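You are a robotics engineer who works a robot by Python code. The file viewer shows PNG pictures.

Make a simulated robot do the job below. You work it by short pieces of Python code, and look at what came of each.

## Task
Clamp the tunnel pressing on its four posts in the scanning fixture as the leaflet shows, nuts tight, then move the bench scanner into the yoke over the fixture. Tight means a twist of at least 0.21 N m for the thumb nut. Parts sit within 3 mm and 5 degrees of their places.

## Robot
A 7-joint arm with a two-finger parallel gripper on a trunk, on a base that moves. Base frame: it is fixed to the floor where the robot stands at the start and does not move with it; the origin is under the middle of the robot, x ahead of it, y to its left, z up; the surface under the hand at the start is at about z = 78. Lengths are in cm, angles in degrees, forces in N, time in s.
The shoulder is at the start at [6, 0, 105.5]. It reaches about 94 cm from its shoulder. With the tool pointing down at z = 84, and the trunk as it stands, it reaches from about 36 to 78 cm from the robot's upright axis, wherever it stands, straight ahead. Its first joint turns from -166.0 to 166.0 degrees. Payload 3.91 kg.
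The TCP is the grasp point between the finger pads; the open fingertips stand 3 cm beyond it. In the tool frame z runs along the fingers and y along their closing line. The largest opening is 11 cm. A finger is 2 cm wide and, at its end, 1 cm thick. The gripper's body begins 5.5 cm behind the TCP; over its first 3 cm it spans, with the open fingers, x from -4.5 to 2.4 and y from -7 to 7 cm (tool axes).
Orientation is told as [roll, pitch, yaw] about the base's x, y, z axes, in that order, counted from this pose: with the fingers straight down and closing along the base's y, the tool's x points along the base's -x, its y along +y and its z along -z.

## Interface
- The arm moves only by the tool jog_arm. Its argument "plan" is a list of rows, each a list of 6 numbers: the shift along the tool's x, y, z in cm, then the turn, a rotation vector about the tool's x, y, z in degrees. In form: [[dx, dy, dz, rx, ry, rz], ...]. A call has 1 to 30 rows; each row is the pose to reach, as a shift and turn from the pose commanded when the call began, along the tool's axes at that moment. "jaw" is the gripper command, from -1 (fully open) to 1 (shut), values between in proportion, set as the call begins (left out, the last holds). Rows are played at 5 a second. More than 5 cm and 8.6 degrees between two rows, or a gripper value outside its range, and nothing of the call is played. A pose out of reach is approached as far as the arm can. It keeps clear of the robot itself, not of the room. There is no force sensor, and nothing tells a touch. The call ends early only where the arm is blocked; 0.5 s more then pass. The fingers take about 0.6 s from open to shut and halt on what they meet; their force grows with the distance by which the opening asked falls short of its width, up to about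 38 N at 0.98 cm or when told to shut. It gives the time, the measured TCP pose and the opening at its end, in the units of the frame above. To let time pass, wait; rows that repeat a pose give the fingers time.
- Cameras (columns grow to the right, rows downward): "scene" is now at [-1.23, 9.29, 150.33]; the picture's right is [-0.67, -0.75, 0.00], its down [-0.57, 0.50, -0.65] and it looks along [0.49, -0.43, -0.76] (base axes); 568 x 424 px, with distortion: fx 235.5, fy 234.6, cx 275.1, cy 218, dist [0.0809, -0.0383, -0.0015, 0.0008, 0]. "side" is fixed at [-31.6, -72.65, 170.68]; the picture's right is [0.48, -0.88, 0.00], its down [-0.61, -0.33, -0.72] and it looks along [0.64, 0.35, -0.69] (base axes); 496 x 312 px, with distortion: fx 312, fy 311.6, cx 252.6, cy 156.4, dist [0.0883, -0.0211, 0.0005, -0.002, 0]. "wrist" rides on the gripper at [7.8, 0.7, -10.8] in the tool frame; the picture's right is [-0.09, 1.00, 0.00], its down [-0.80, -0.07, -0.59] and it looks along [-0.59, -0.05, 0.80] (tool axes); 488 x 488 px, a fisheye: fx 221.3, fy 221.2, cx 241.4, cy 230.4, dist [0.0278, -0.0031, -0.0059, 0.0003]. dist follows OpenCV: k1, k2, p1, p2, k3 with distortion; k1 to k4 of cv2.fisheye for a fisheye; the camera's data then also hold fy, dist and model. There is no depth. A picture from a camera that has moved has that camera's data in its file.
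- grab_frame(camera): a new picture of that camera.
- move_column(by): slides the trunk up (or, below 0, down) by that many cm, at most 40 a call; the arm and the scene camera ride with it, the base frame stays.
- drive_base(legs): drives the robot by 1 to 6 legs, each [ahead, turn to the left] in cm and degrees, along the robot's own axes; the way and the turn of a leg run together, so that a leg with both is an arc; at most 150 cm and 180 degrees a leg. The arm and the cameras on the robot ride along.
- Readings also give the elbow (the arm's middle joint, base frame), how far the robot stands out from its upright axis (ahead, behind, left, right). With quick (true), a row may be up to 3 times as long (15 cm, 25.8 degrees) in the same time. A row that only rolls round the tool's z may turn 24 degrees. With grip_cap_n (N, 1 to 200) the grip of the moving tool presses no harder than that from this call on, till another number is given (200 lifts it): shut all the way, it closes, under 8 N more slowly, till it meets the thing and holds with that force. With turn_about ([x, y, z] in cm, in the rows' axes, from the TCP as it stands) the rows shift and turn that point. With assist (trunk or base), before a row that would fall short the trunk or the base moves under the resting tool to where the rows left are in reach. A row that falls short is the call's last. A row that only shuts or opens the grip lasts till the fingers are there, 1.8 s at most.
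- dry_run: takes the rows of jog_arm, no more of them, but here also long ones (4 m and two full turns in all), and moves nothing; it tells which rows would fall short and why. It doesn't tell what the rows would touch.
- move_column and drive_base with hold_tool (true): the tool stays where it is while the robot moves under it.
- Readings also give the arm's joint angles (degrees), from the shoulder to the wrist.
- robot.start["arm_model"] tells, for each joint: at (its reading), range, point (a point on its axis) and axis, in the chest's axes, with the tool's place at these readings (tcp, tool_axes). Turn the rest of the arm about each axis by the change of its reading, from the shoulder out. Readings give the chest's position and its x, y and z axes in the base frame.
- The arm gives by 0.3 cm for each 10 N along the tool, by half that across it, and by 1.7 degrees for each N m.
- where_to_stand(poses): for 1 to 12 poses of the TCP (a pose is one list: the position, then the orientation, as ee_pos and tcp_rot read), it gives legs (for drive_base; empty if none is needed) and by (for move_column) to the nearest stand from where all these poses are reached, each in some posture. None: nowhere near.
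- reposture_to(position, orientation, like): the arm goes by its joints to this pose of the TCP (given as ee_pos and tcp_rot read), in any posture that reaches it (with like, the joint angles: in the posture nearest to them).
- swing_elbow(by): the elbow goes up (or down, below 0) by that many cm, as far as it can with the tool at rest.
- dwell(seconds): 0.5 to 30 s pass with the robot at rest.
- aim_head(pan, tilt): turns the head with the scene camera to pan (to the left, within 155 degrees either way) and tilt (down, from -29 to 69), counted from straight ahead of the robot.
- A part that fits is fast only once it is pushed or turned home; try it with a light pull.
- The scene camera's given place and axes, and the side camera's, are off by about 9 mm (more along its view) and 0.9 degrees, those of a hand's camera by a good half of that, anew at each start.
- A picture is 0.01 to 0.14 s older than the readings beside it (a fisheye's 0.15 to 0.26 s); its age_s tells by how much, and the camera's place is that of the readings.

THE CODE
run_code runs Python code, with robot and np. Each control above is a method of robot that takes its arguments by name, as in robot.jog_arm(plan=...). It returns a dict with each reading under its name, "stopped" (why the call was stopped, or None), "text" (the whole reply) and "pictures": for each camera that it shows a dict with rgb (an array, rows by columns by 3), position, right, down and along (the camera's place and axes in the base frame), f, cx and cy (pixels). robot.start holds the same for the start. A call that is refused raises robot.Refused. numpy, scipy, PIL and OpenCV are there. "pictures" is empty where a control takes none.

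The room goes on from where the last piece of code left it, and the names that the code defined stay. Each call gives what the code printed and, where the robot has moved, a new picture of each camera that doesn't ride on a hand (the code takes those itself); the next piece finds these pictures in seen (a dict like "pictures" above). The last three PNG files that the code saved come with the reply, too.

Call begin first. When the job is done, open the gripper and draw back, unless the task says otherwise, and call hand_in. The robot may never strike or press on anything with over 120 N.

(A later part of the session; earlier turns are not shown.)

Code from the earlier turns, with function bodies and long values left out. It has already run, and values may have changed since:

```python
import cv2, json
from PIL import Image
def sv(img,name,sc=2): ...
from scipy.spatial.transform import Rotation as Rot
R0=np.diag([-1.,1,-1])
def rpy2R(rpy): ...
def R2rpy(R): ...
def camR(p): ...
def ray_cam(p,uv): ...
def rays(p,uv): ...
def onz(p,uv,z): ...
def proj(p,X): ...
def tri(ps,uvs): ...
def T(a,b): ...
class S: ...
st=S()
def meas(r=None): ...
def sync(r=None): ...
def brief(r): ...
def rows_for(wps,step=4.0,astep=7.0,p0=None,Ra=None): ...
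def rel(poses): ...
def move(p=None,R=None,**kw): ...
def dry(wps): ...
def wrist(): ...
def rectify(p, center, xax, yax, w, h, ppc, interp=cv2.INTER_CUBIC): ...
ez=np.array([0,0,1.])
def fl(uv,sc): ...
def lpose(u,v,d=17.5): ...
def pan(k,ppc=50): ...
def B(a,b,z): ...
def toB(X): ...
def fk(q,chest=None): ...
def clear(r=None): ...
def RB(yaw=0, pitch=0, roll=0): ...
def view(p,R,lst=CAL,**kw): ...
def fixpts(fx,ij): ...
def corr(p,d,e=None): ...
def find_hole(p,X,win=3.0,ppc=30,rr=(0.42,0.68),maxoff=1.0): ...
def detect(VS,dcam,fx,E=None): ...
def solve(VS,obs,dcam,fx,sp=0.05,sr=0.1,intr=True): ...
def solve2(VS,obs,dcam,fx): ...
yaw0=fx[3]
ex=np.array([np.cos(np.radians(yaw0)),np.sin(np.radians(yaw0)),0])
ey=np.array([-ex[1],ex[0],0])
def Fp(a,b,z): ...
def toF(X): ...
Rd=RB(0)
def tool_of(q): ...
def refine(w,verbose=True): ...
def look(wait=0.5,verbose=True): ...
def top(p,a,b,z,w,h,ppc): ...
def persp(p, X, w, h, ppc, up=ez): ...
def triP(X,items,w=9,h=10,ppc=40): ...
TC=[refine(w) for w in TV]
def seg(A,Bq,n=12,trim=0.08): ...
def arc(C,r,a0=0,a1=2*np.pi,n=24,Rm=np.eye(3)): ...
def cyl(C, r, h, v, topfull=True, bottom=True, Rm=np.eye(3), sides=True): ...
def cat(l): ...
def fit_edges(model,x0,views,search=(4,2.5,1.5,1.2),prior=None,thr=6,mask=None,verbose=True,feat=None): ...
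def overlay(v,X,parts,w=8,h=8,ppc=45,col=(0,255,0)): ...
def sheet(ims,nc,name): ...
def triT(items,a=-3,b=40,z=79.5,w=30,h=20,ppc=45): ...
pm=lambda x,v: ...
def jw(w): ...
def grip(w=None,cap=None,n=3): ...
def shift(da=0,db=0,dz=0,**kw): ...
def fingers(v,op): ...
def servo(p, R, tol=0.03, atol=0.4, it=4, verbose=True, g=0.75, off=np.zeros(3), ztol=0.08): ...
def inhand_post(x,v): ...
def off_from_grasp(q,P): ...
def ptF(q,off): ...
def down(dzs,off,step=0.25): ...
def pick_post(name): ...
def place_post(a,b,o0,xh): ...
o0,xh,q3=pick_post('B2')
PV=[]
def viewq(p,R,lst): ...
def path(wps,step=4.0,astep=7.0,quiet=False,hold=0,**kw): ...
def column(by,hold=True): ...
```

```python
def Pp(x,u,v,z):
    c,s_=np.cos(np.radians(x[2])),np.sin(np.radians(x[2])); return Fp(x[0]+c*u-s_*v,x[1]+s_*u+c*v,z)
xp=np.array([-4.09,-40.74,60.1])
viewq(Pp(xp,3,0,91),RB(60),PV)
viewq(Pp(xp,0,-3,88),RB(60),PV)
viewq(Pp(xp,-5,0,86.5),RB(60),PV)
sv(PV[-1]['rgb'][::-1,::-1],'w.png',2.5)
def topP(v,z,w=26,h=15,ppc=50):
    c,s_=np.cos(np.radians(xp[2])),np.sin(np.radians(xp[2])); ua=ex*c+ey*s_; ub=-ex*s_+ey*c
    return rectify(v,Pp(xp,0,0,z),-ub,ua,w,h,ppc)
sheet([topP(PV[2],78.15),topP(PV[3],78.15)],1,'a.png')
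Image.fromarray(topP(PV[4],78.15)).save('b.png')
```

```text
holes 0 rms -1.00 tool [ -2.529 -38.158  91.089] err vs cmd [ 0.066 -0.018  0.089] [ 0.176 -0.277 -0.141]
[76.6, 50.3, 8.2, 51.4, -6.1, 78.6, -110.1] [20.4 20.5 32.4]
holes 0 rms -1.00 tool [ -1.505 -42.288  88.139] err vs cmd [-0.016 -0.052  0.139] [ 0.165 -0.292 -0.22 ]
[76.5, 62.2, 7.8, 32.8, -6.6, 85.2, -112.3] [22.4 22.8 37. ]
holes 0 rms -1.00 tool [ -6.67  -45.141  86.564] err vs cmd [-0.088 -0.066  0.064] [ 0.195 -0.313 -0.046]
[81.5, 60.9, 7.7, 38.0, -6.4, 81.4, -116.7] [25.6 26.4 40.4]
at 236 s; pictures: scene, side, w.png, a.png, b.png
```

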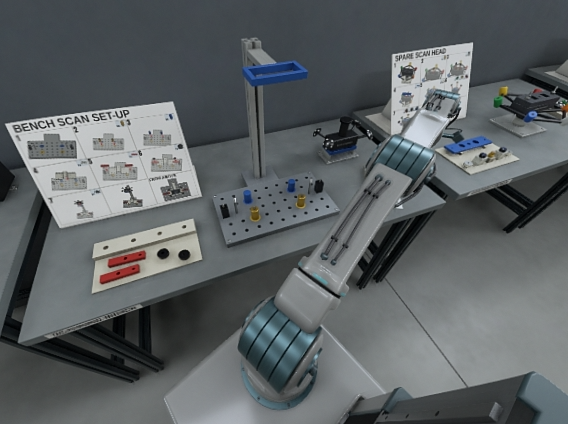

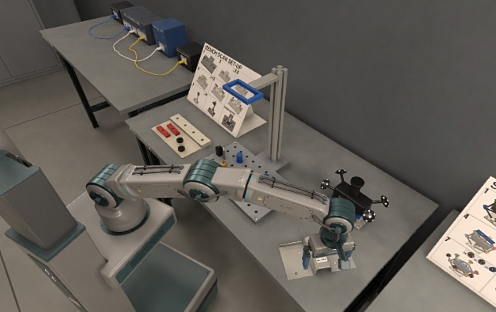

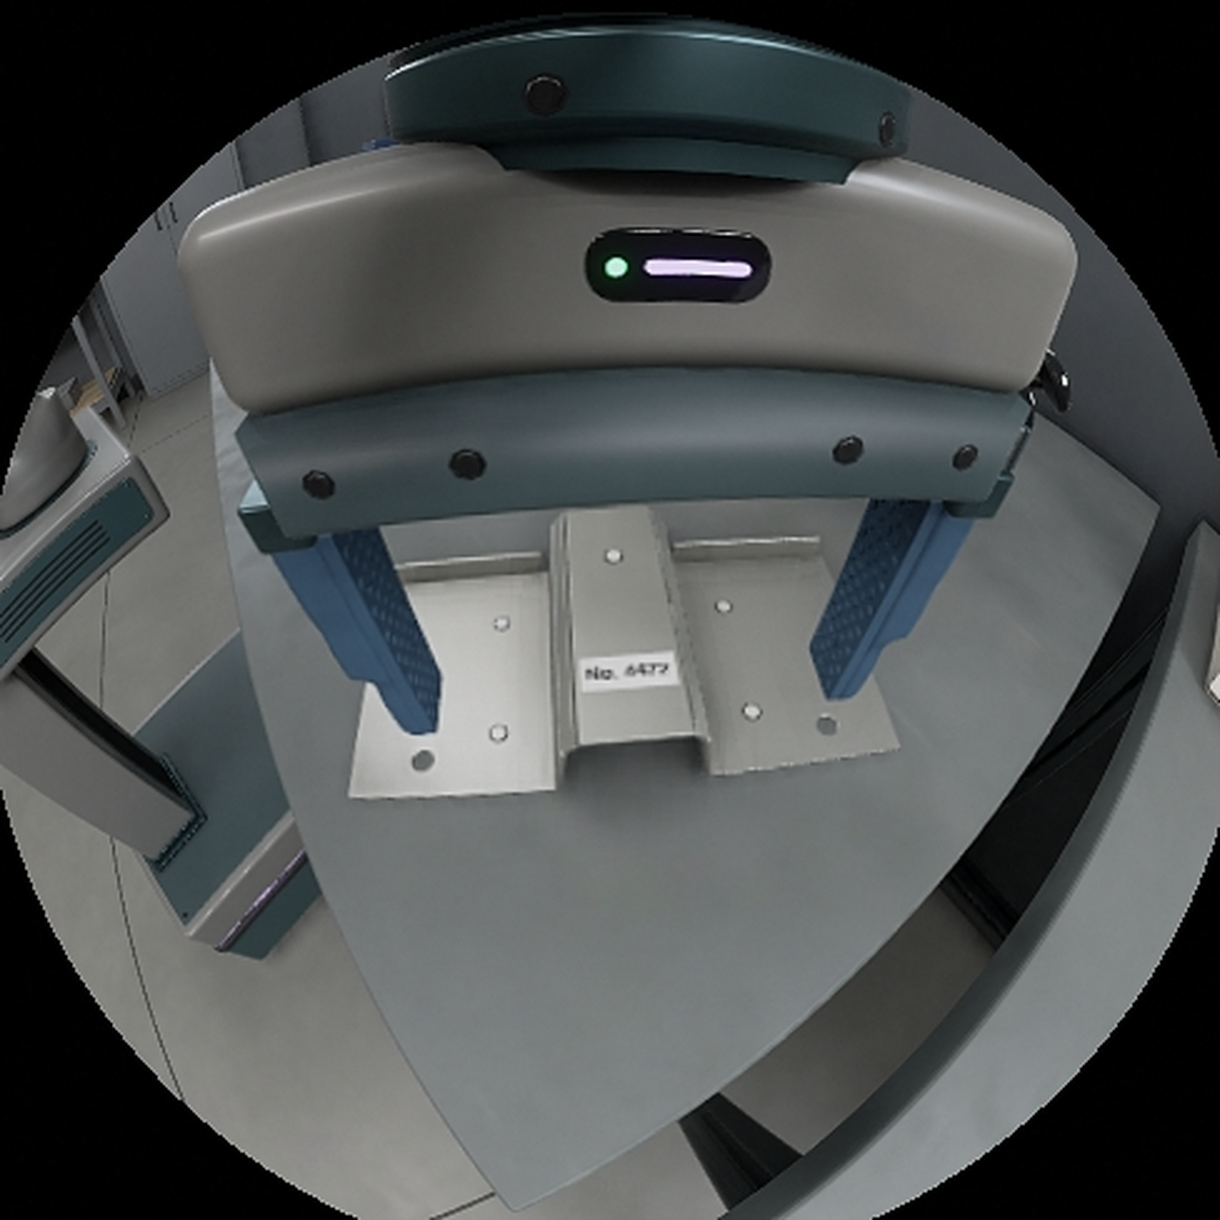

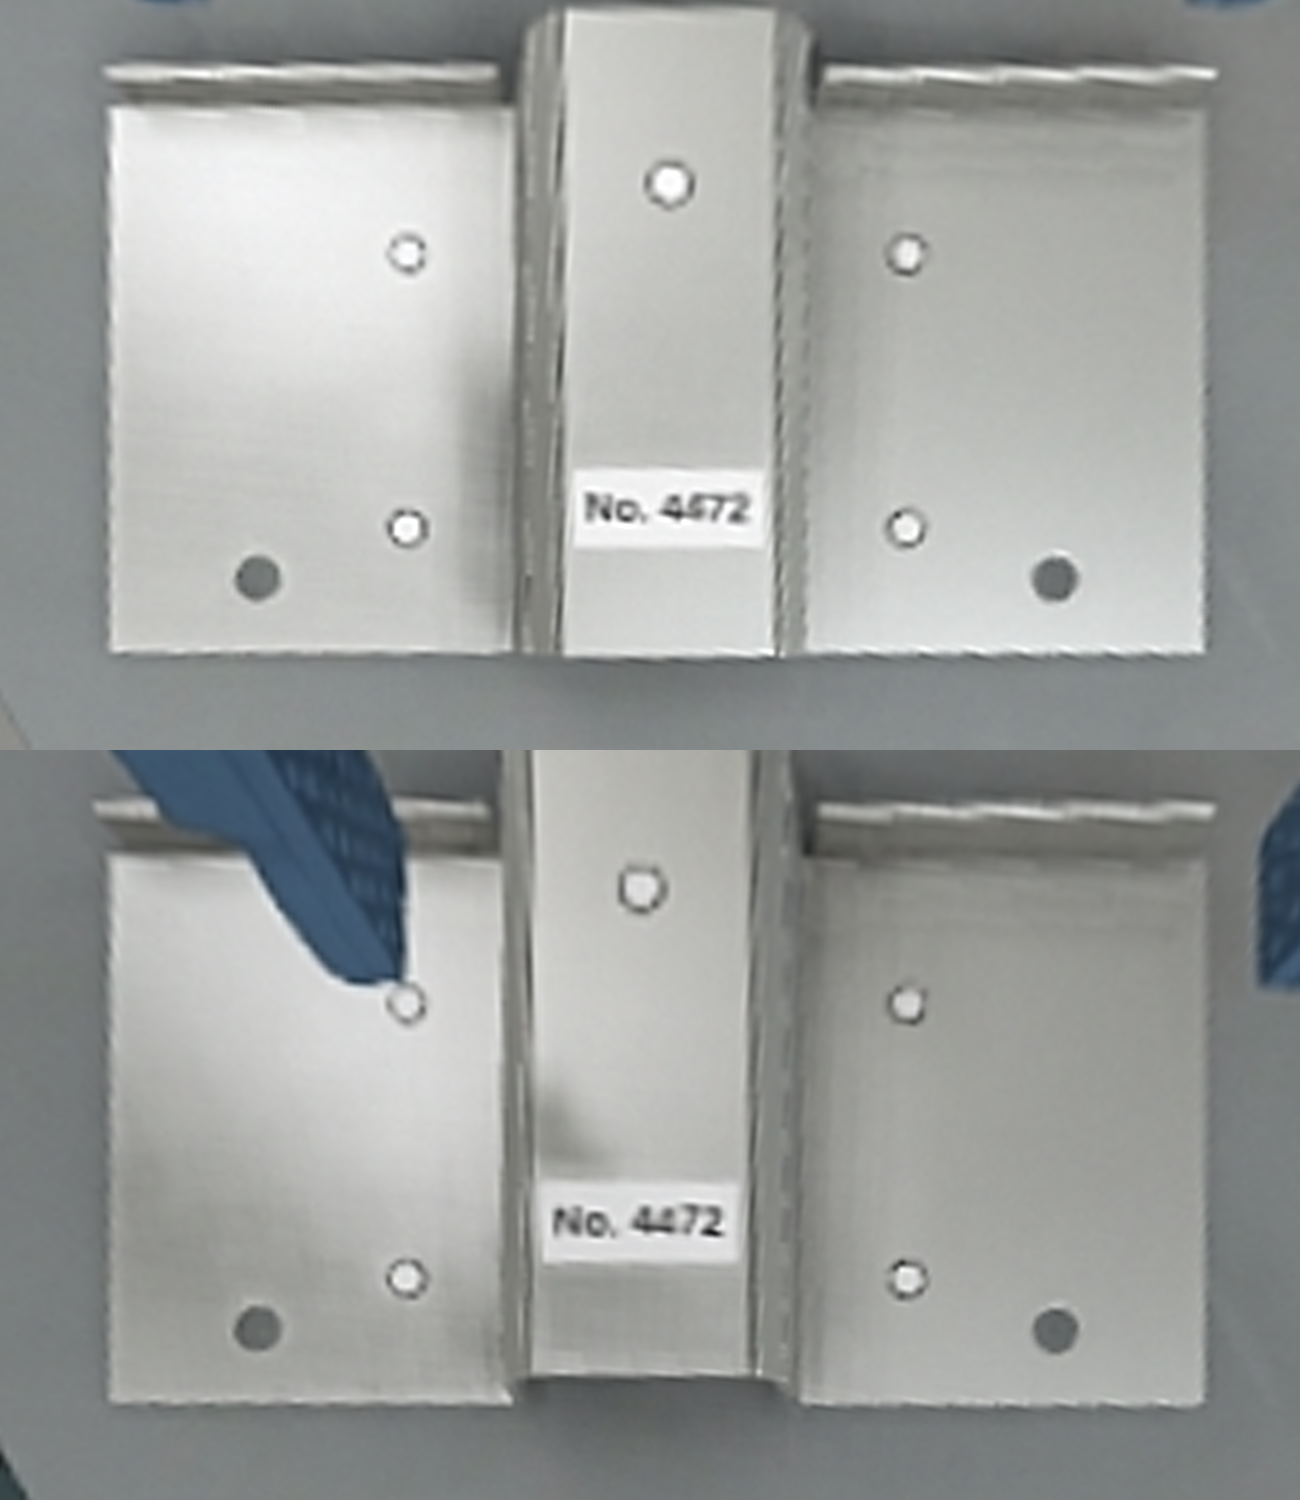

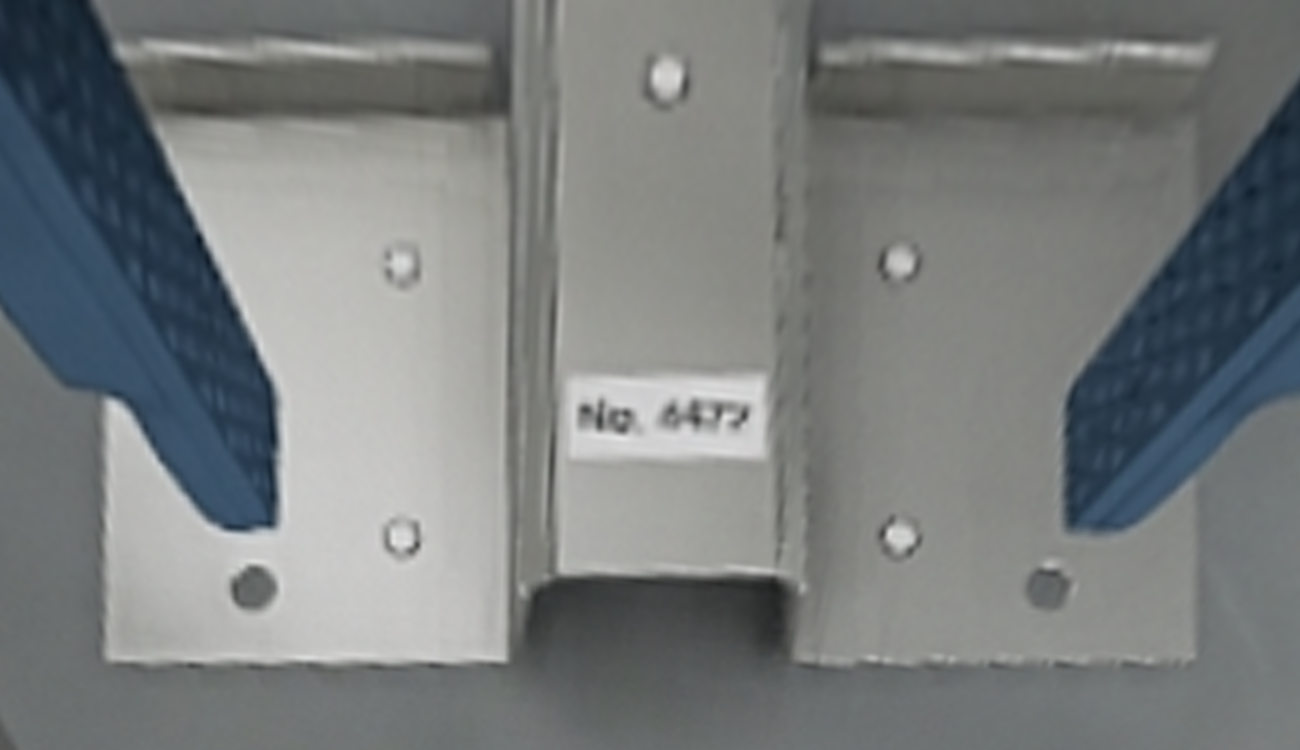

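```python
c,s_=np.cos(np.radians(xp[2])),np.sin(np.radians(xp[2])); ua=ex*c+ey*s_; ub=-ex*s_+ey*c
def uvP(v,x,y,z=78.15): return proj(v,Pp(xp,-(y-375)/50,-(x-650)/50,z))[0]
def loc(X): d=X-Pp(xp,0,0,0); return np.array([d@ua,d@ub,d[2]])
for n,pts in [('top dot',[(669,184),(641,888-750),(666,78)]),('dotL',[(407,527),(407,1279-750),(402,536)]),('holeL',[(258,578),(258,1329-750),(254,587)]),('holeR',[(1055,579),(1055,1330-750),(1048,587)]),('topFL',[(562,655),(532,1376-750),(555,574)]),('topFR',[(778,657),(752,1377-750),(778,574)])]:
    X,e=tri(PV[2:5],[uvP(v,*p) for v,p in zip(PV[2:5],pts)]); print(n,loc(X),np.round(e,2))
im=rectify(PV[4],Pp(xp,-5.72,0,80),-ub,ez,10,6,120).copy()
for k in range(-4,5): cv2.line(im,(600+k*120,0),(600+k*120,12),(255,0,0),1); 
for k in range(-2,3): cv2.line(im,(0,360+k*120),(20,360+k*120),(255,0,0),1)
Image.fromarray(im).save('a.png')
```

```text
top dot [ 2.571 -0.097 81.446] [0.62 0.55 0.74]
dotL [-2.997  4.98  77.756] [0.58 0.19 0.56]
holeL [-4.03   8.009 77.759] [0.56 0.34 0.51]
holeR [-4.036 -8.219 77.743] [0.44 0.23 0.49]
topFL [-5.544  1.749 81.279] [0.67 0.21 0.8 ]
topFR [-5.57  -1.971 81.33 ] [0.8  0.24 0.94]
at 236 s; pictures: a.png
```

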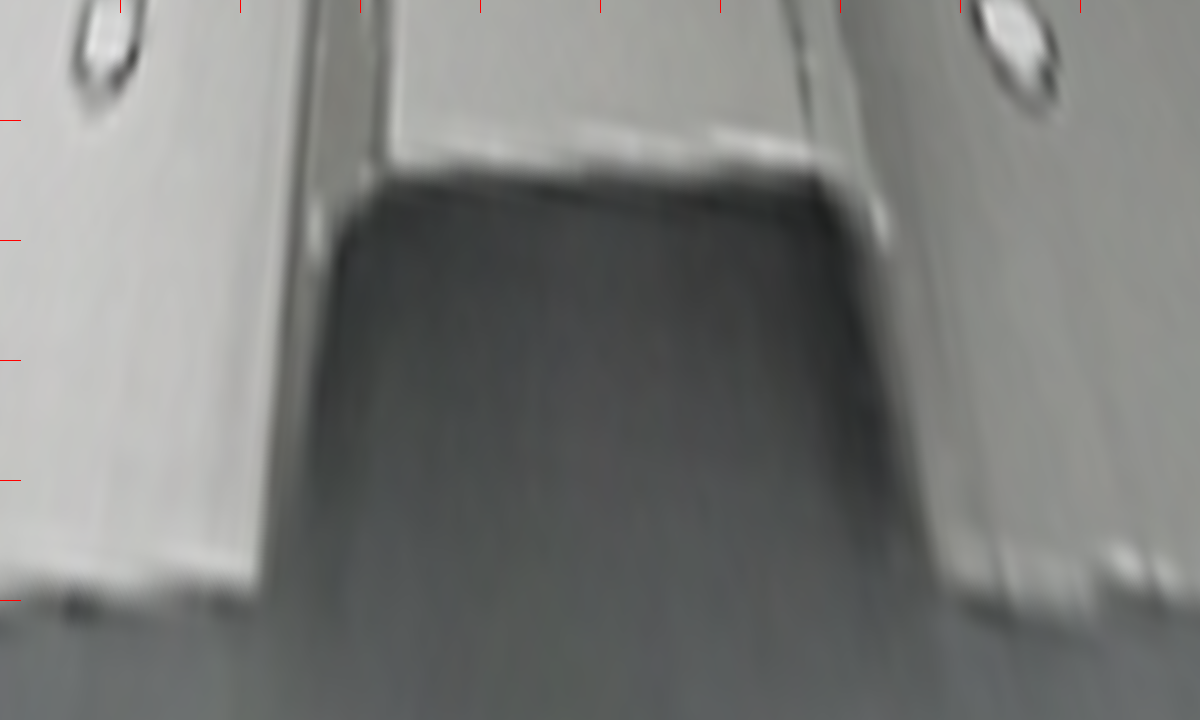

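```python
xp=np.array([*toF(Pp(xp,-0.12,-0.09,0))[:2],60.1])
def press_model(x,v):
    # x: u,v,z offsets + rotation vector (deg) of the pressing (top of flange) relative to frame (C0,Rm0)
    C0,Rm0=v['pf']; Rm=Rm0@Rot.from_rotvec(np.radians(x[3:6])).as_matrix(); C=C0+Rm0@x[:3]
    P=lambda u,w,z=0: C+Rm@np.array([u,w,z]); out=[]
    for sg in(1,-1):
        out+=[arc(P(-4,8*sg),0.455,n=20,Rm=Rm),seg(P(-5.5,11*sg),P(-5.5,3.2*sg),14),seg(P(-5.5,11*sg),P(4,11*sg),14)]
    return out
move(Pp(xp,0.2,-0.08,86),RB(60.1),jaw=jw(8))
q=look()
move(Pp(xp,0.2,-0.08,82.0),RB(60.1),step=1.2)
q=servo(Pp(xp,0.2,-0.08,81.9),RB(60.1),it=2,tol=0.08,ztol=0.12)
grip(None,cap=200,n=5)
p1=look()
shift(dz=1.5,step=0.4); p2=look()
def intool(v,z=3.75): 
    v['pf']=(v['tp']+v['tR']@np.array([0.2,0.08,z]), v['tR']@R0); return v
for v in(p1,p2): xq=fit_edges(press_model,np.zeros(6),[intool(v)],search=(5,3,1.5,1.2),prior=[1,1,1,5,5,5])
sheet([overlay(v,v['tp']+v['tR'][:,2]*3.5,press_model(xq,v),30,15,45) for v in (p1,p2)],1,'a.png')
```

```text
t 237.1 pos [23.53, -65.81, 86.14] rot [-0.2, 0.1, 40.0] open 8.13 q [78.4, 54.7, 7.7, 51.1, -6.5, 74.3, -112.2] stop None
holes 0 rms -1.00 tool [ -3.942 -40.76   86.164] err vs cmd [-0.039 -0.005  0.164] [ 0.174 -0.343 -0.173]
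t 238.8 pos [23.55, -65.72, 82.17] rot [-0.1, -0.3, 40.1] open 8.04 q [78.6, 56.9, 7.7, 53.4, -6.5, 70.0, -112.2] stop None
 servo n 0 miss [ 0.117  0.075 -0.214] [-0.128  0.278  0.133]
 servo n 0 miss [-0.128 -0.085 -0.022] [-0.229  0.238  0.075]
 servo n 0 miss [-0.07  -0.082 -0.033] [-0.135  0.383  0.14 ]
t 243.0 pos [23.58, -65.77, 81.92] rot [-0.1, -0.4, 40.1] open 5.47 q [78.5, 56.9, 7.7, 53.7, -6.5, 69.7, -112.1] stop None
holes 0 rms -1.00 tool [ -3.816 -40.703  81.939] err vs cmd [0.095 0.06  0.116] [ 0.089 -0.401 -0.082]
t 244.9 pos [23.54, -65.79, 83.58] rot [-0.2, -0.2, 40.0] open 5.47 q [78.5, 56.0, 7.7, 52.8, -6.4, 71.5, -112.2] stop None
holes 0 rms -1.00 tool [ -3.928 -40.685  83.596] err vs cmd [-0.017  0.077  0.273] [ 0.215 -0.306 -0.203]
fit [-0.02  -0.006 -0.046  0.196  0.201  0.056] n 102 mad 0.08
fit [-0.024  0.01  -0.048  0.118  0.151  0.052] n 102 mad 0.11
at 245 s; pictures: scene, side, a.png
```

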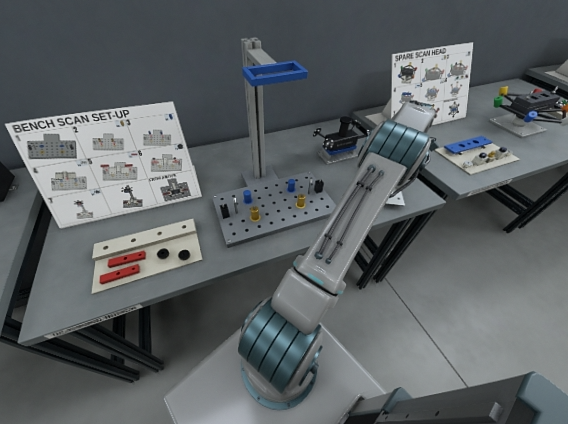

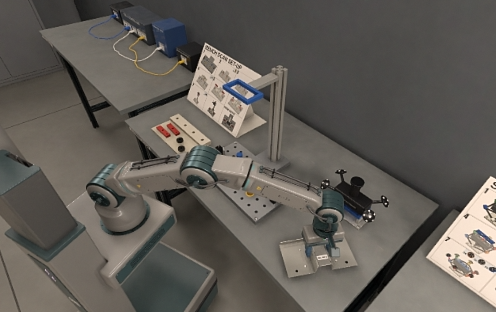

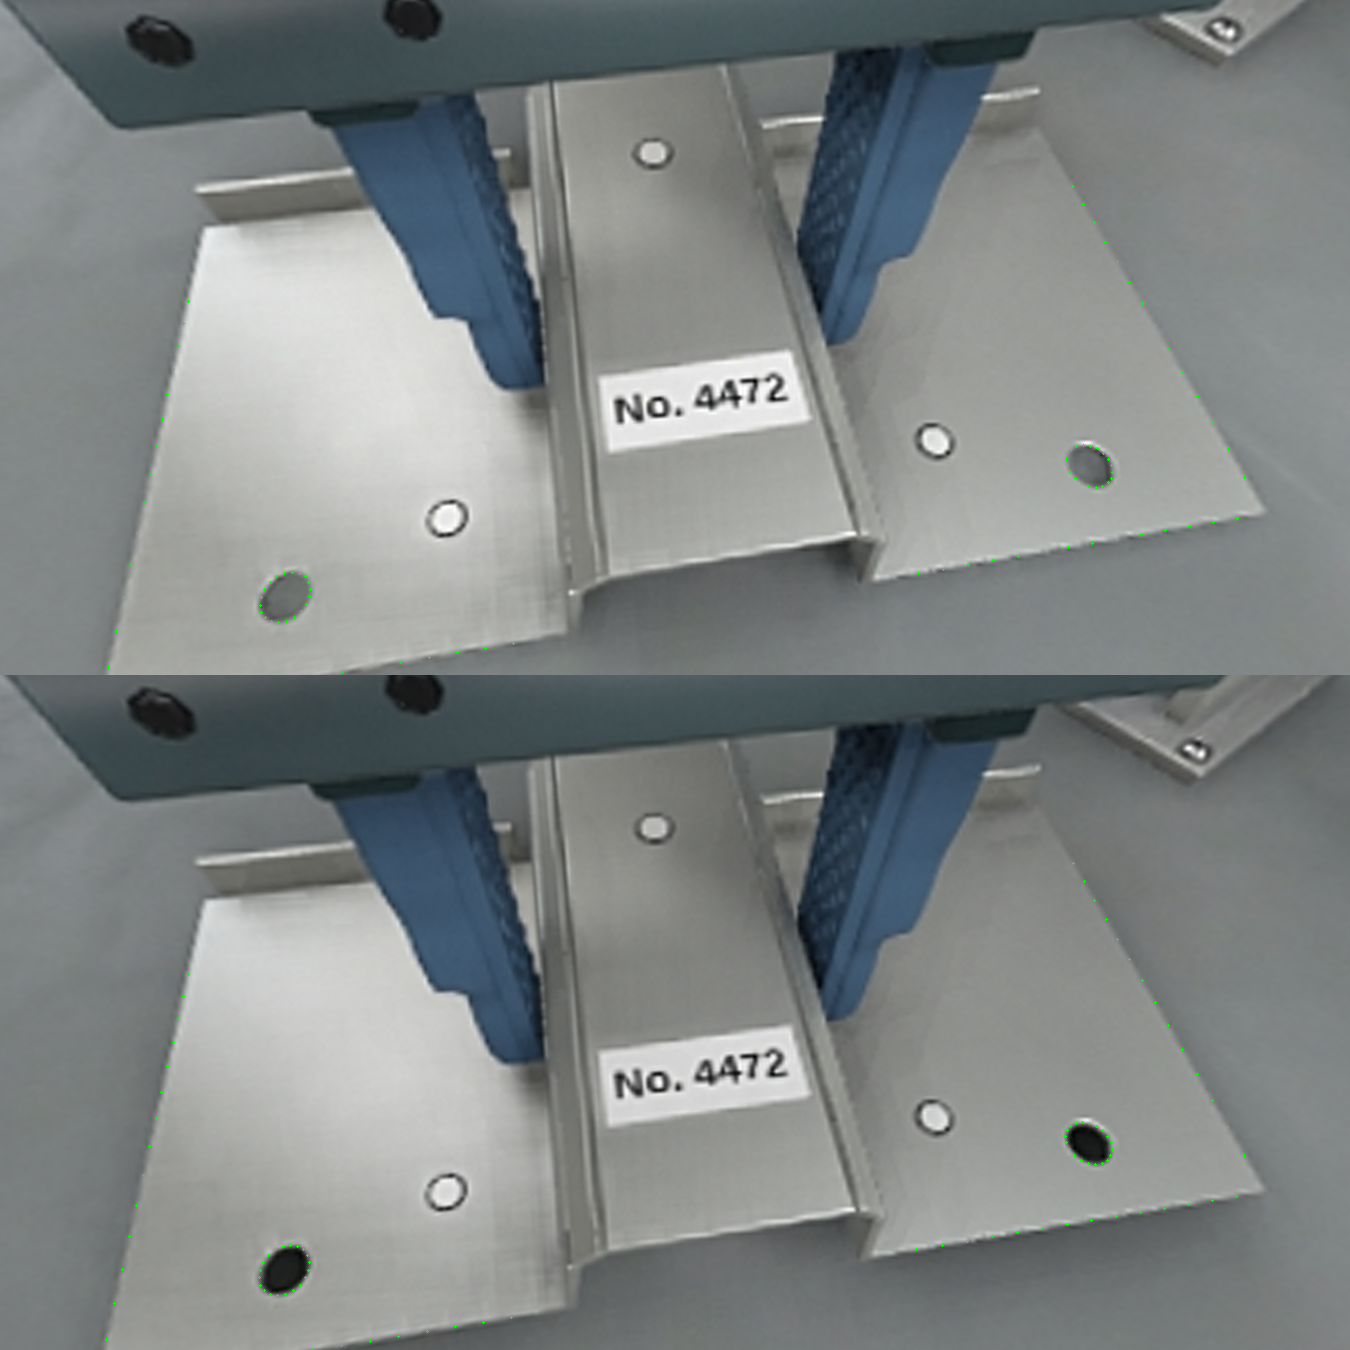

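```python
path([(Pp(xp,0.2,0,88),RB(60.1)),(Fp(-7,-36,93),RB(50)),(Fp(-10,-24,93),RB(0))],step=2.5,astep=5); print(clear())
r=column(-20)
p3=look(); xq=fit_edges(press_model,xq,[intool(p3)],search=(3,1.5,1.2),prior=[1,1,1,5,5,5])
```

```text
t 249.1 pos [23.42, -47.89, 93.2] rot [0.1, -0.1, -19.8] open 5.47 q [67.3, 22.9, -3.6, 95.4, 1.8, 61.6, -51.7] stop None
[21.2 16.7 19.5]
t 252.6 pos [23.49, -47.73, 93.25] rot [0.1, -0.1, -20.0] open 5.47 q [68.0, 19.2, -2.9, 68.2, 1.1, 92.6, -50.6] stop None
[11.95, -14.99, 108.19] [0.01, 0.05, 73.78] [22.9 17.3 19.4]
holes 17 rms 0.05 tool [-10.035 -23.945  93.233] err vs cmd [-0.035  0.055  0.233] [ 0.159 -0.081 -0.177]
fit [-0.018 -0.012 -0.039  0.233  0.422  0.084] n 102 mad 0.08
at 253 s; pictures: scene, side
```

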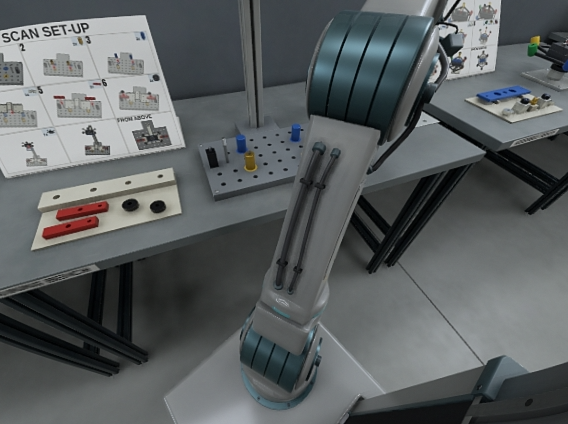

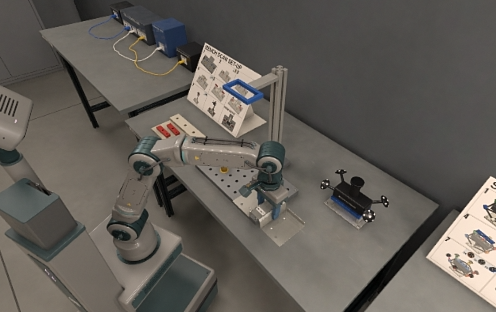

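```python
path([(Fp(-10,-12,91.5),Rd),(Fp(-10,-0.08,91),Rd),(Fp(-8,-0.08,89.9),Rd),(Fp(0.2,-0.08,89.9),Rd)],step=2.5); print(clear())
def press_pose(v,x):
    C0,Rm0=v['pf']; return C0+Rm0@x[:3], Rm0@Rot.from_rotvec(np.radians(x[3:6])).as_matrix()
def press_report(v):
    global xq
    xq=fit_edges(press_model,xq,[intool(v)],search=(2,1.2),prior=[1,1,0.1,1,0.5,2],verbose=False)
    C,Rm=press_pose(v,xq); hl=toF(C+Rm@[-4,8,0]); hr=toF(C+Rm@[-4,-8,0]); bk=toF(C+Rm@[4,0,0])
    print('n',v['n'],'holeL',hl,'holeR',hr,'back',bk,'xq',xq,'err',toB(v['tp']-st.p)); return hl,hr
q=look(); hl,hr=press_report(q)
Image.fromarray(overlay(q,q['tp']+q['tR'][:,2]*4.5+q['tR'][:,0]*2,press_model(xq,q),32,20,45)).save('a.png')
```

```text
t 256.7 pos [41.25, -28.87, 90.07] rot [0.1, -0.1, -20.0] open 5.47 q [46.7, 10.1, 8.8, 86.0, -1.4, 84.0, -17.8] stop None
[20.1  6.5  6.9]
holes 13 rms 0.10 tool [ 0.209 -0.057 90.18 ] err vs cmd [0.009 0.023 0.28 ] [ 0.095 -0.019 -0.275]
n 13 holeL [-3.985  8.04  86.469] holeR [-4.038 -7.96  86.384] back [ 3.988  0.014 86.356] xq [-0.022 -0.004 -0.039  0.211  0.523  0.085] err [0.009 0.023 0.28 ]
at 257 s; pictures: scene, side, a.png
```

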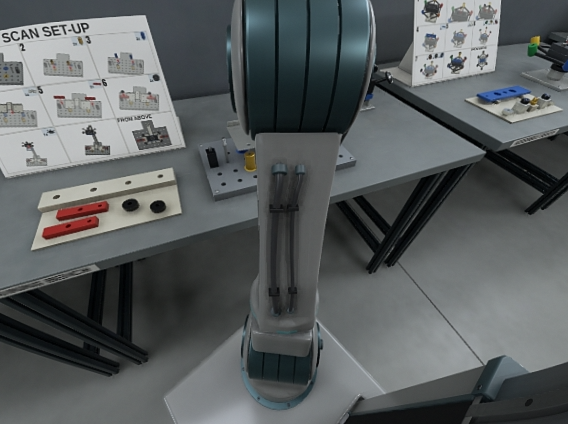

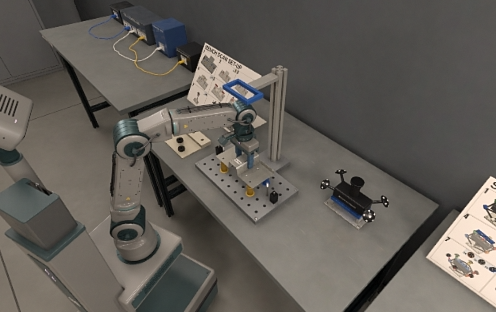

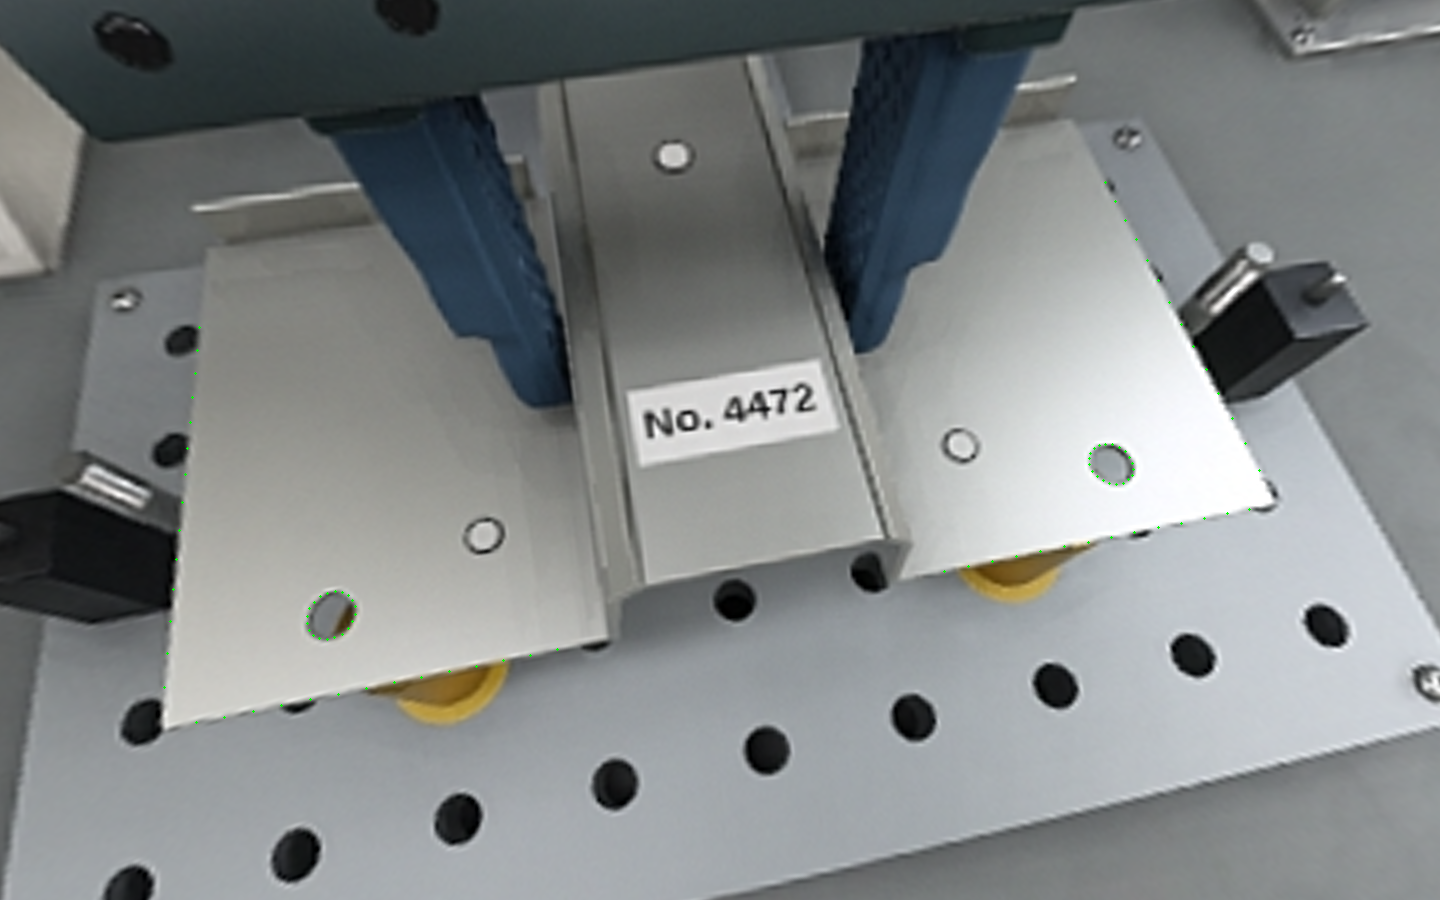

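```python
qs=[]
for dz in(-0.9,-0.5,-0.4,-0.35,-0.25):
    shift(dz=dz,step=0.3,quiet=True); q=look(verbose=False); qs.append(q); hl,hr=press_report(q)
    if (q['tp']-st.p)[2]>0.55: break
sheet([persp(v,Fp(-4,8,84.4),5,5,55)[0] for v in qs]+[persp(v,Fp(-4,-8,84.4),5,5,55)[0] for v in qs],len(qs),'a.png')
```

```text
n 15 holeL [-4.022  8.054 85.53 ] holeR [-4.068 -7.946 85.439] back [ 3.955  0.032 85.417] xq [-0.02  -0.011 -0.043  0.23   0.601  0.094] err [-0.033  0.047  0.244]
n 16 holeL [-3.964  8.044 85.052] holeR [-4.015 -7.956 84.964] back [ 4.01   0.019 84.948] xq [-0.02  -0.008 -0.044  0.217  0.518  0.076] err [0.024 0.032 0.272]
n 15 holeL [-3.988  8.028 84.62 ] holeR [-4.023 -7.972 84.519] back [ 3.994  0.011 84.509] xq [-0.021 -0.01  -0.039  0.239  0.553  0.096] err [0.006 0.021 0.229]
n 15 holeL [-4.019  8.048 84.294] holeR [-4.046 -7.952 84.222] back [ 3.968  0.035 84.205] xq [-0.017 -0.006 -0.041  0.223  0.52   0.093] err [-0.025  0.045  0.272]
n 15 holeL [-3.97   8.03  84.171] holeR [-4.021 -7.97  84.187] back [ 4.004  0.005 84.145] xq [-0.019 -0.005 -0.042  0.195  0.573  0.083] err [0.001 0.038 0.456]
at 263 s; pictures: scene, side, a.png
```

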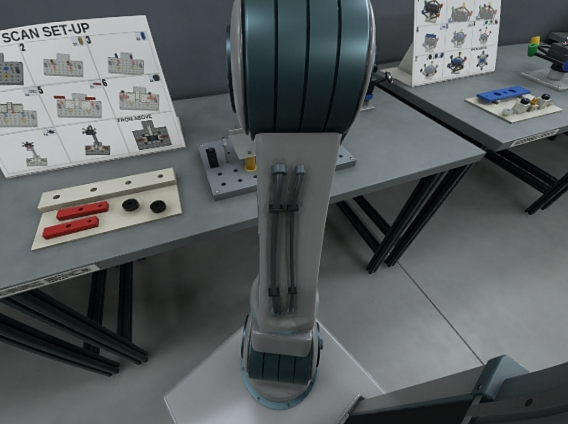

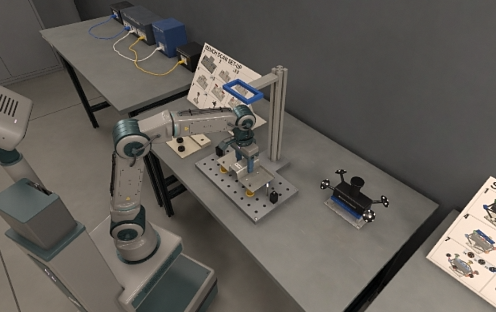

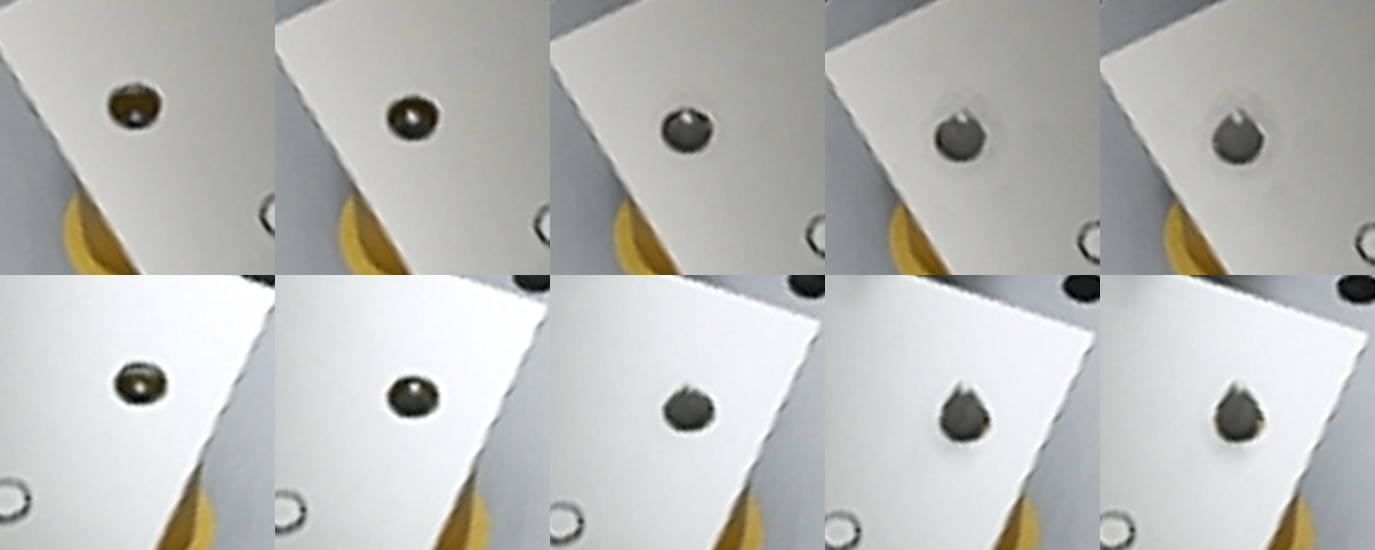

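```python
shift(dz=0.15,quiet=True); grip(8.0,n=4)
shift(dz=2.8,step=1); qa=look()
def press_world(v,x0=np.zeros(6)):
    v['pf']=(Fp(0,0,84.15),Rot.from_euler('z',yaw0,degrees=True).as_matrix())
    return fit_edges(press_model,x0,[v],search=(2,1.2),prior=[1,1,0.2,1,1,2])
xw=press_world(qa)
move(Fp(-10,0,91),Rd,step=2.5)
qb=look()
Image.fromarray(persp(qb,Fp(0,0,83),40,22,36)[0]).save('a.png')
def strap_model(x,v,th=1.2):
    # x: a,b of the stud hole, z of top, direction (deg) of the heel hole, d heel, heel end, nose end, half width
    Rm=Rot.from_euler('z',yaw0+x[3],degrees=True).as_matrix(); C=Fp(x[0],x[1],x[2])
    return strap_parts(C,Rm,v,x[4:],th)
def strap_parts(C,Rm,v,g,th=1.2):
    dh,e1,e2,hw,r1,r2=g
    P=lambda u,w,z=0: C+Rm@np.array([u,w,z]); c=Rm.T@(v['position']-C)
    out=[arc(P(0,0),r1,n=16,Rm=Rm),arc(P(dh,0),r2,n=12,Rm=Rm)]
    for sg in(1,-1):
        z=-th if c[1]*sg>hw else 0
        out.append(seg(P(-e2,sg*hw,z),P(e1,sg*hw,z),20))
    z=-th if c[0]>e1 else 0; out.append(seg(P(e1,-hw,z),P(e1,hw,z),8,0.15))
    z=-th if c[0]<-e2 else 0; out.append(seg(P(-e2,-hw,z),P(-e2,hw,z),8,0.15))
    return out
g0=[3.6,4.8,4.2,1.1,0.46,0.37]
S1=fit_edges(strap_model,[-5.533,45.595,79.75,-92.4]+g0,TC,search=(2,1.5,1.2),prior=[1,1,1,5]+[0.3]*6)
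S2=fit_edges(strap_model,[-9.742,47.162,79.75,-89]+g0,TC,search=(2,1.5,1.2),prior=[1,1,1,5]+[0.3]*6)
sheet([overlay(v,Fp(-7.6,46,79.5),strap_model(S1,v)+strap_model(S2,v),13,11,37) for v in TC[:6]],3,'b.png')
```

```text
t 265.5 pos [41.14, -28.87, 87.86] rot [-0.2, -0.2, -20.3] open 7.97 q [46.5, 10.1, 8.6, 89.7, -1.7, 80.0, -17.6] stop None
t 266.5 pos [41.1, -28.92, 90.51] rot [-0.2, -0.3, -20.3] open 7.97 q [46.4, 9.9, 8.3, 85.4, -1.6, 84.5, -17.9] stop None
holes 15 rms 0.07 tool [ 0.137 -0.145 90.64 ] err vs cmd [-0.063 -0.065  0.19 ] [-0.202 -0.239 -0.282]
fit [ 0.018 -0.005  0.014 -0.086  0.441 -0.171] n 102 mad 0.11
t 268.5 pos [31.72, -25.31, 91.18] rot [-0.2, -0.3, -20.3] open 7.97 q [49.4, -4.6, 4.6, 101.1, 0.3, 83.0, -24.7] stop None
holes 13 rms 0.08 tool [-9.927  0.046 91.187] err vs cmd [0.073 0.046 0.187] [-0.2   -0.239 -0.279]
fit [ -5.537  45.576  79.794 -92.459   3.596   4.67    4.2     1.091   0.458   0.36 ] n 598 mad 0.18
fit [ -9.745  47.153  79.801 -89.079   3.591   4.671   4.18    1.086   0.467   0.367] n 593 mad 0.20
at 269 s; pictures: scene, side, a.png, b.png
```

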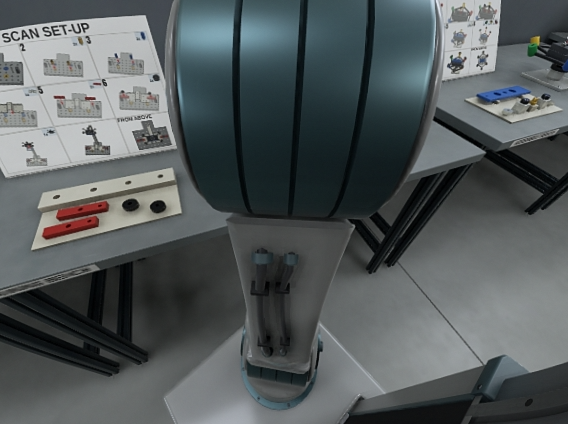

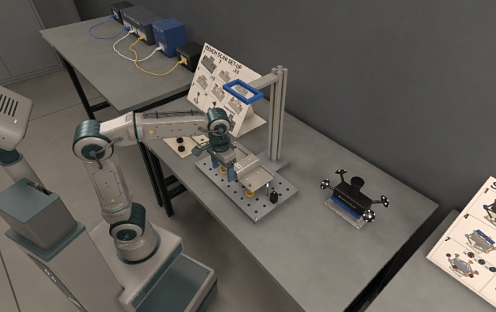

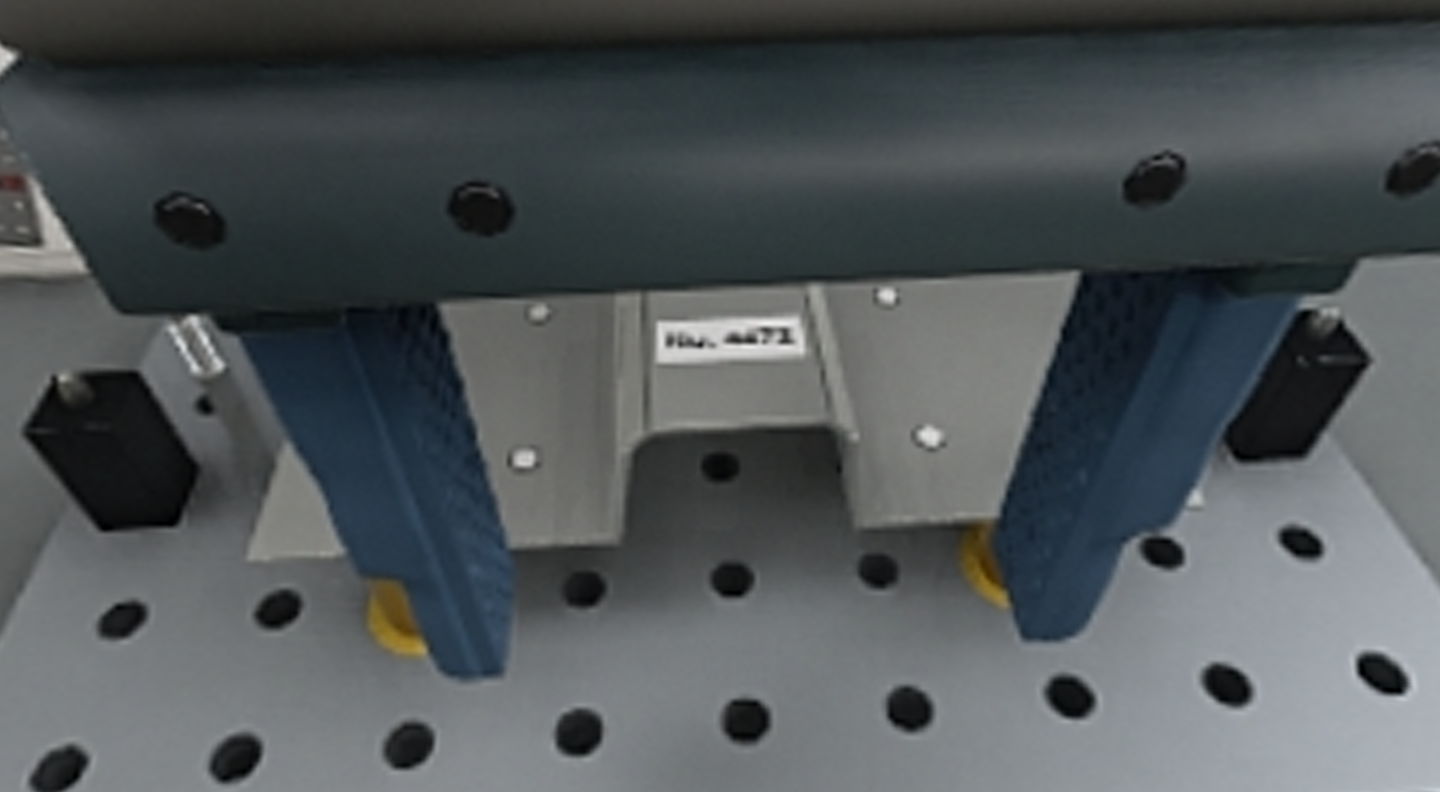

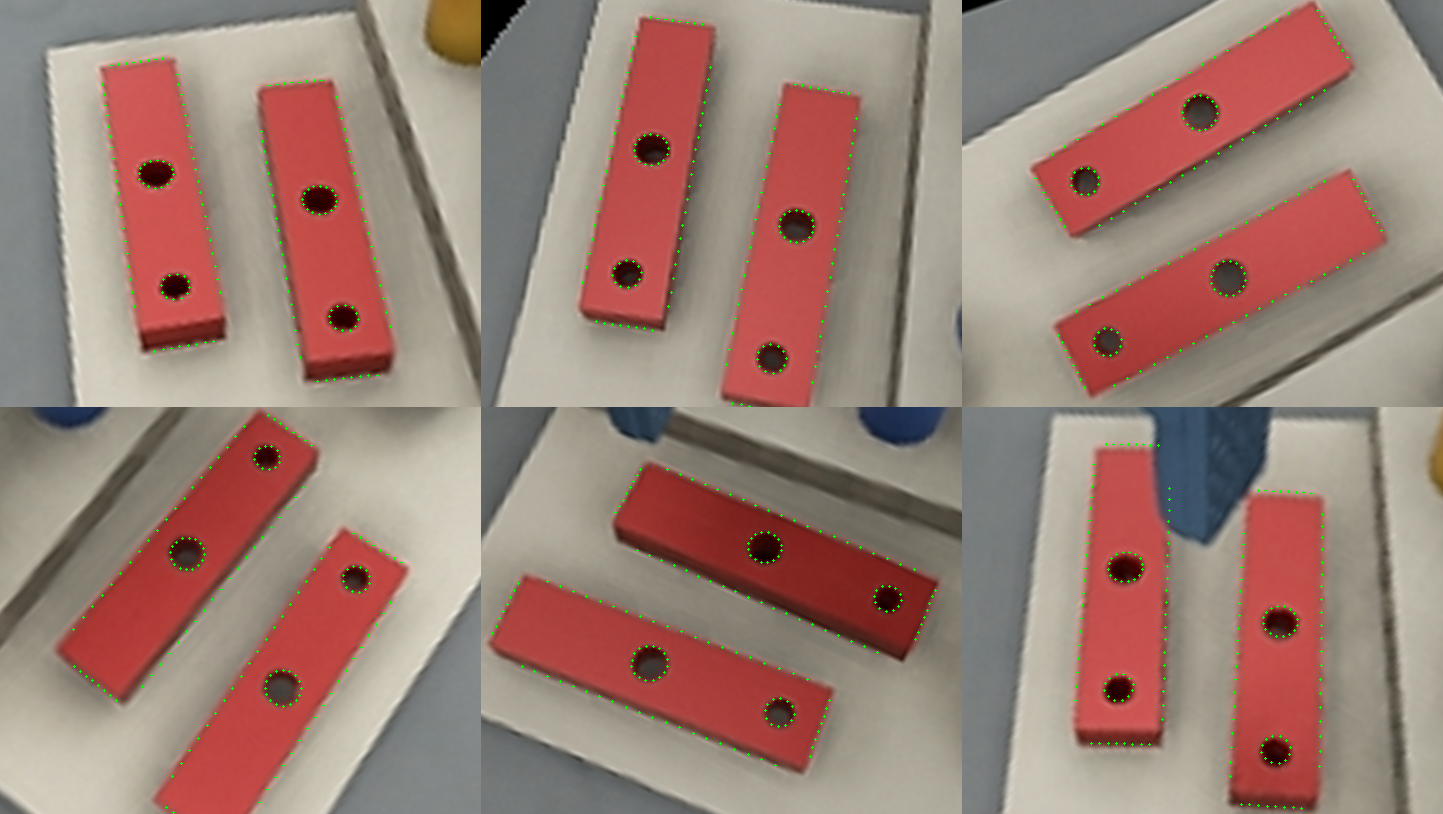

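```python
GS=[3.6,4.67,4.19,1.09,0.462,0.365]
def strap_in(x,v):
    C0,Rm0=v['sf']; Rm=Rm0@Rot.from_rotvec(np.radians(x[3:6])).as_matrix(); C=C0+Rm0@x[:3]
    return strap_parts(C,Rm,v,GS)[:4]
def strap_tool(v,sg,z=2.0):
    # sg=-1: heel toward the tool's -y
    Rm=v['tR']@R0@Rot.from_euler('z',90*sg,degrees=True).as_matrix()
    v['sf']=(v['tp']+v['tR']@np.array([0,0.085-0.24*sg,z]),Rm); return v
def pick_strap(Sx,yaw,sg):
    d=np.array([np.cos(np.radians(Sx[3])),np.sin(np.radians(Sx[3]))]); c=Sx[:2]+0.24*d
    Rg=RB(yaw); offg=np.array([0,0.085,0])
    P=lambda z: Fp(c[0],c[1],z)
    move(P(86)-Rg@offg,Rg,jaw=jw(10.4))
    q=servo(P(86),Rg,off=offg,it=1,tol=0.06,ztol=0.3)
    fit_edges(strap_model,Sx,[q],search=(2,1.2),prior=[1,1,0.02,5]+[0.01]*6)
    shift(dz=81.85-toF(q['tp'])[2],step=1.2)
    q=servo(P(81.85),Rg,off=offg,it=2,tol=0.06,ztol=0.07)
    grip(None,cap=30,n=4); s1=look()
    shift(dz=1,step=0.5,quiet=True); shift(dz=3,step=1.5); s2=look()
    for v in(s1,s2): xs=fit_edges(strap_in,np.zeros(6),[strap_tool(v,sg,toF(s1['tp'])[2]-79.8)],search=(3,1.5,1.2),prior=[1,1,0.05,2,1,2])
    sheet([overlay(v,v['tp']+v['tR'][:,2]*2.5,strap_in(xs,v),14,8,70) for v in (s1,s2)],1,'a.png')
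    return xs,toF(s1['tp'])[2]-79.8
path([(Fp(-9,20,91),Rd),(Fp(-9.7,44,90),Rd)])
xs,zs=pick_strap(S2,0.92,-1); print(zs)
```

```text
t 271.9 pos [47.02, 15.99, 90.01] rot [-0.4, -0.2, -20.2] open 7.97 q [20.0, 10.8, 48.9, 88.6, -8.6, 84.5, 49.5] stop None
t 272.8 pos [47.96, 18.66, 86.13] rot [-0.1, -0.3, -19.0] open 10.33 q [15.4, 15.0, 48.8, 91.0, -11.7, 79.2, 53.6] stop None
 servo n 6 miss [-0.028 -0.192 -0.277] [ 0.069  0.3   -0.048]
 servo n 6 miss [-0.085  0.022 -0.065] [ 0.099  0.282 -0.02 ]
fit [ -9.765  47.193  79.805 -89.191   3.595   4.671   4.219   1.074   0.465   0.361] n 94 mad 0.12
t 275.5 pos [47.94, 18.61, 81.56] rot [-0.1, -0.3, -19.1] open 10.33 q [15.1, 16.0, 47.6, 97.3, -12.7, 72.0, 54.4] stop None
 servo n 4 miss [-0.104  0.024  0.106] [-0.006  0.296  0.054]
 servo n 4 miss [ 0.035 -0.02   0.013] [ 0.034  0.268 -0.03 ]
t 278.5 pos [47.95, 18.66, 81.67] rot [-0.1, -0.3, -19.1] open 8.79 q [15.0, 15.9, 47.7, 97.2, -12.6, 72.2, 54.4] stop None
holes 4 rms 0.07 tool [-9.765 46.864 81.813] err vs cmd [0.073 0.162 0.157] [-0.019 -0.273  0.008]
t 280.6 pos [47.73, 18.4, 85.79] rot [-0.1, -0.5, -19.0] open 8.79 q [14.9, 14.4, 47.6, 91.9, -11.2, 78.4, 53.1] stop None
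holes 6 rms 0.09 tool [-9.798 46.977 85.893] err vs cmd [0.04  0.275 0.237] [-0.1   -0.309 -0.066]
fit [ 0.031  0.056 -0.054  0.004 -0.273 -0.288] n 74 mad 0.15
fit [ 0.04   0.085 -0.082 -0.373  0.341  0.173] n 72 mad 0.18
2.0129974258452563
at 281 s; pictures: scene, side, a.png
```

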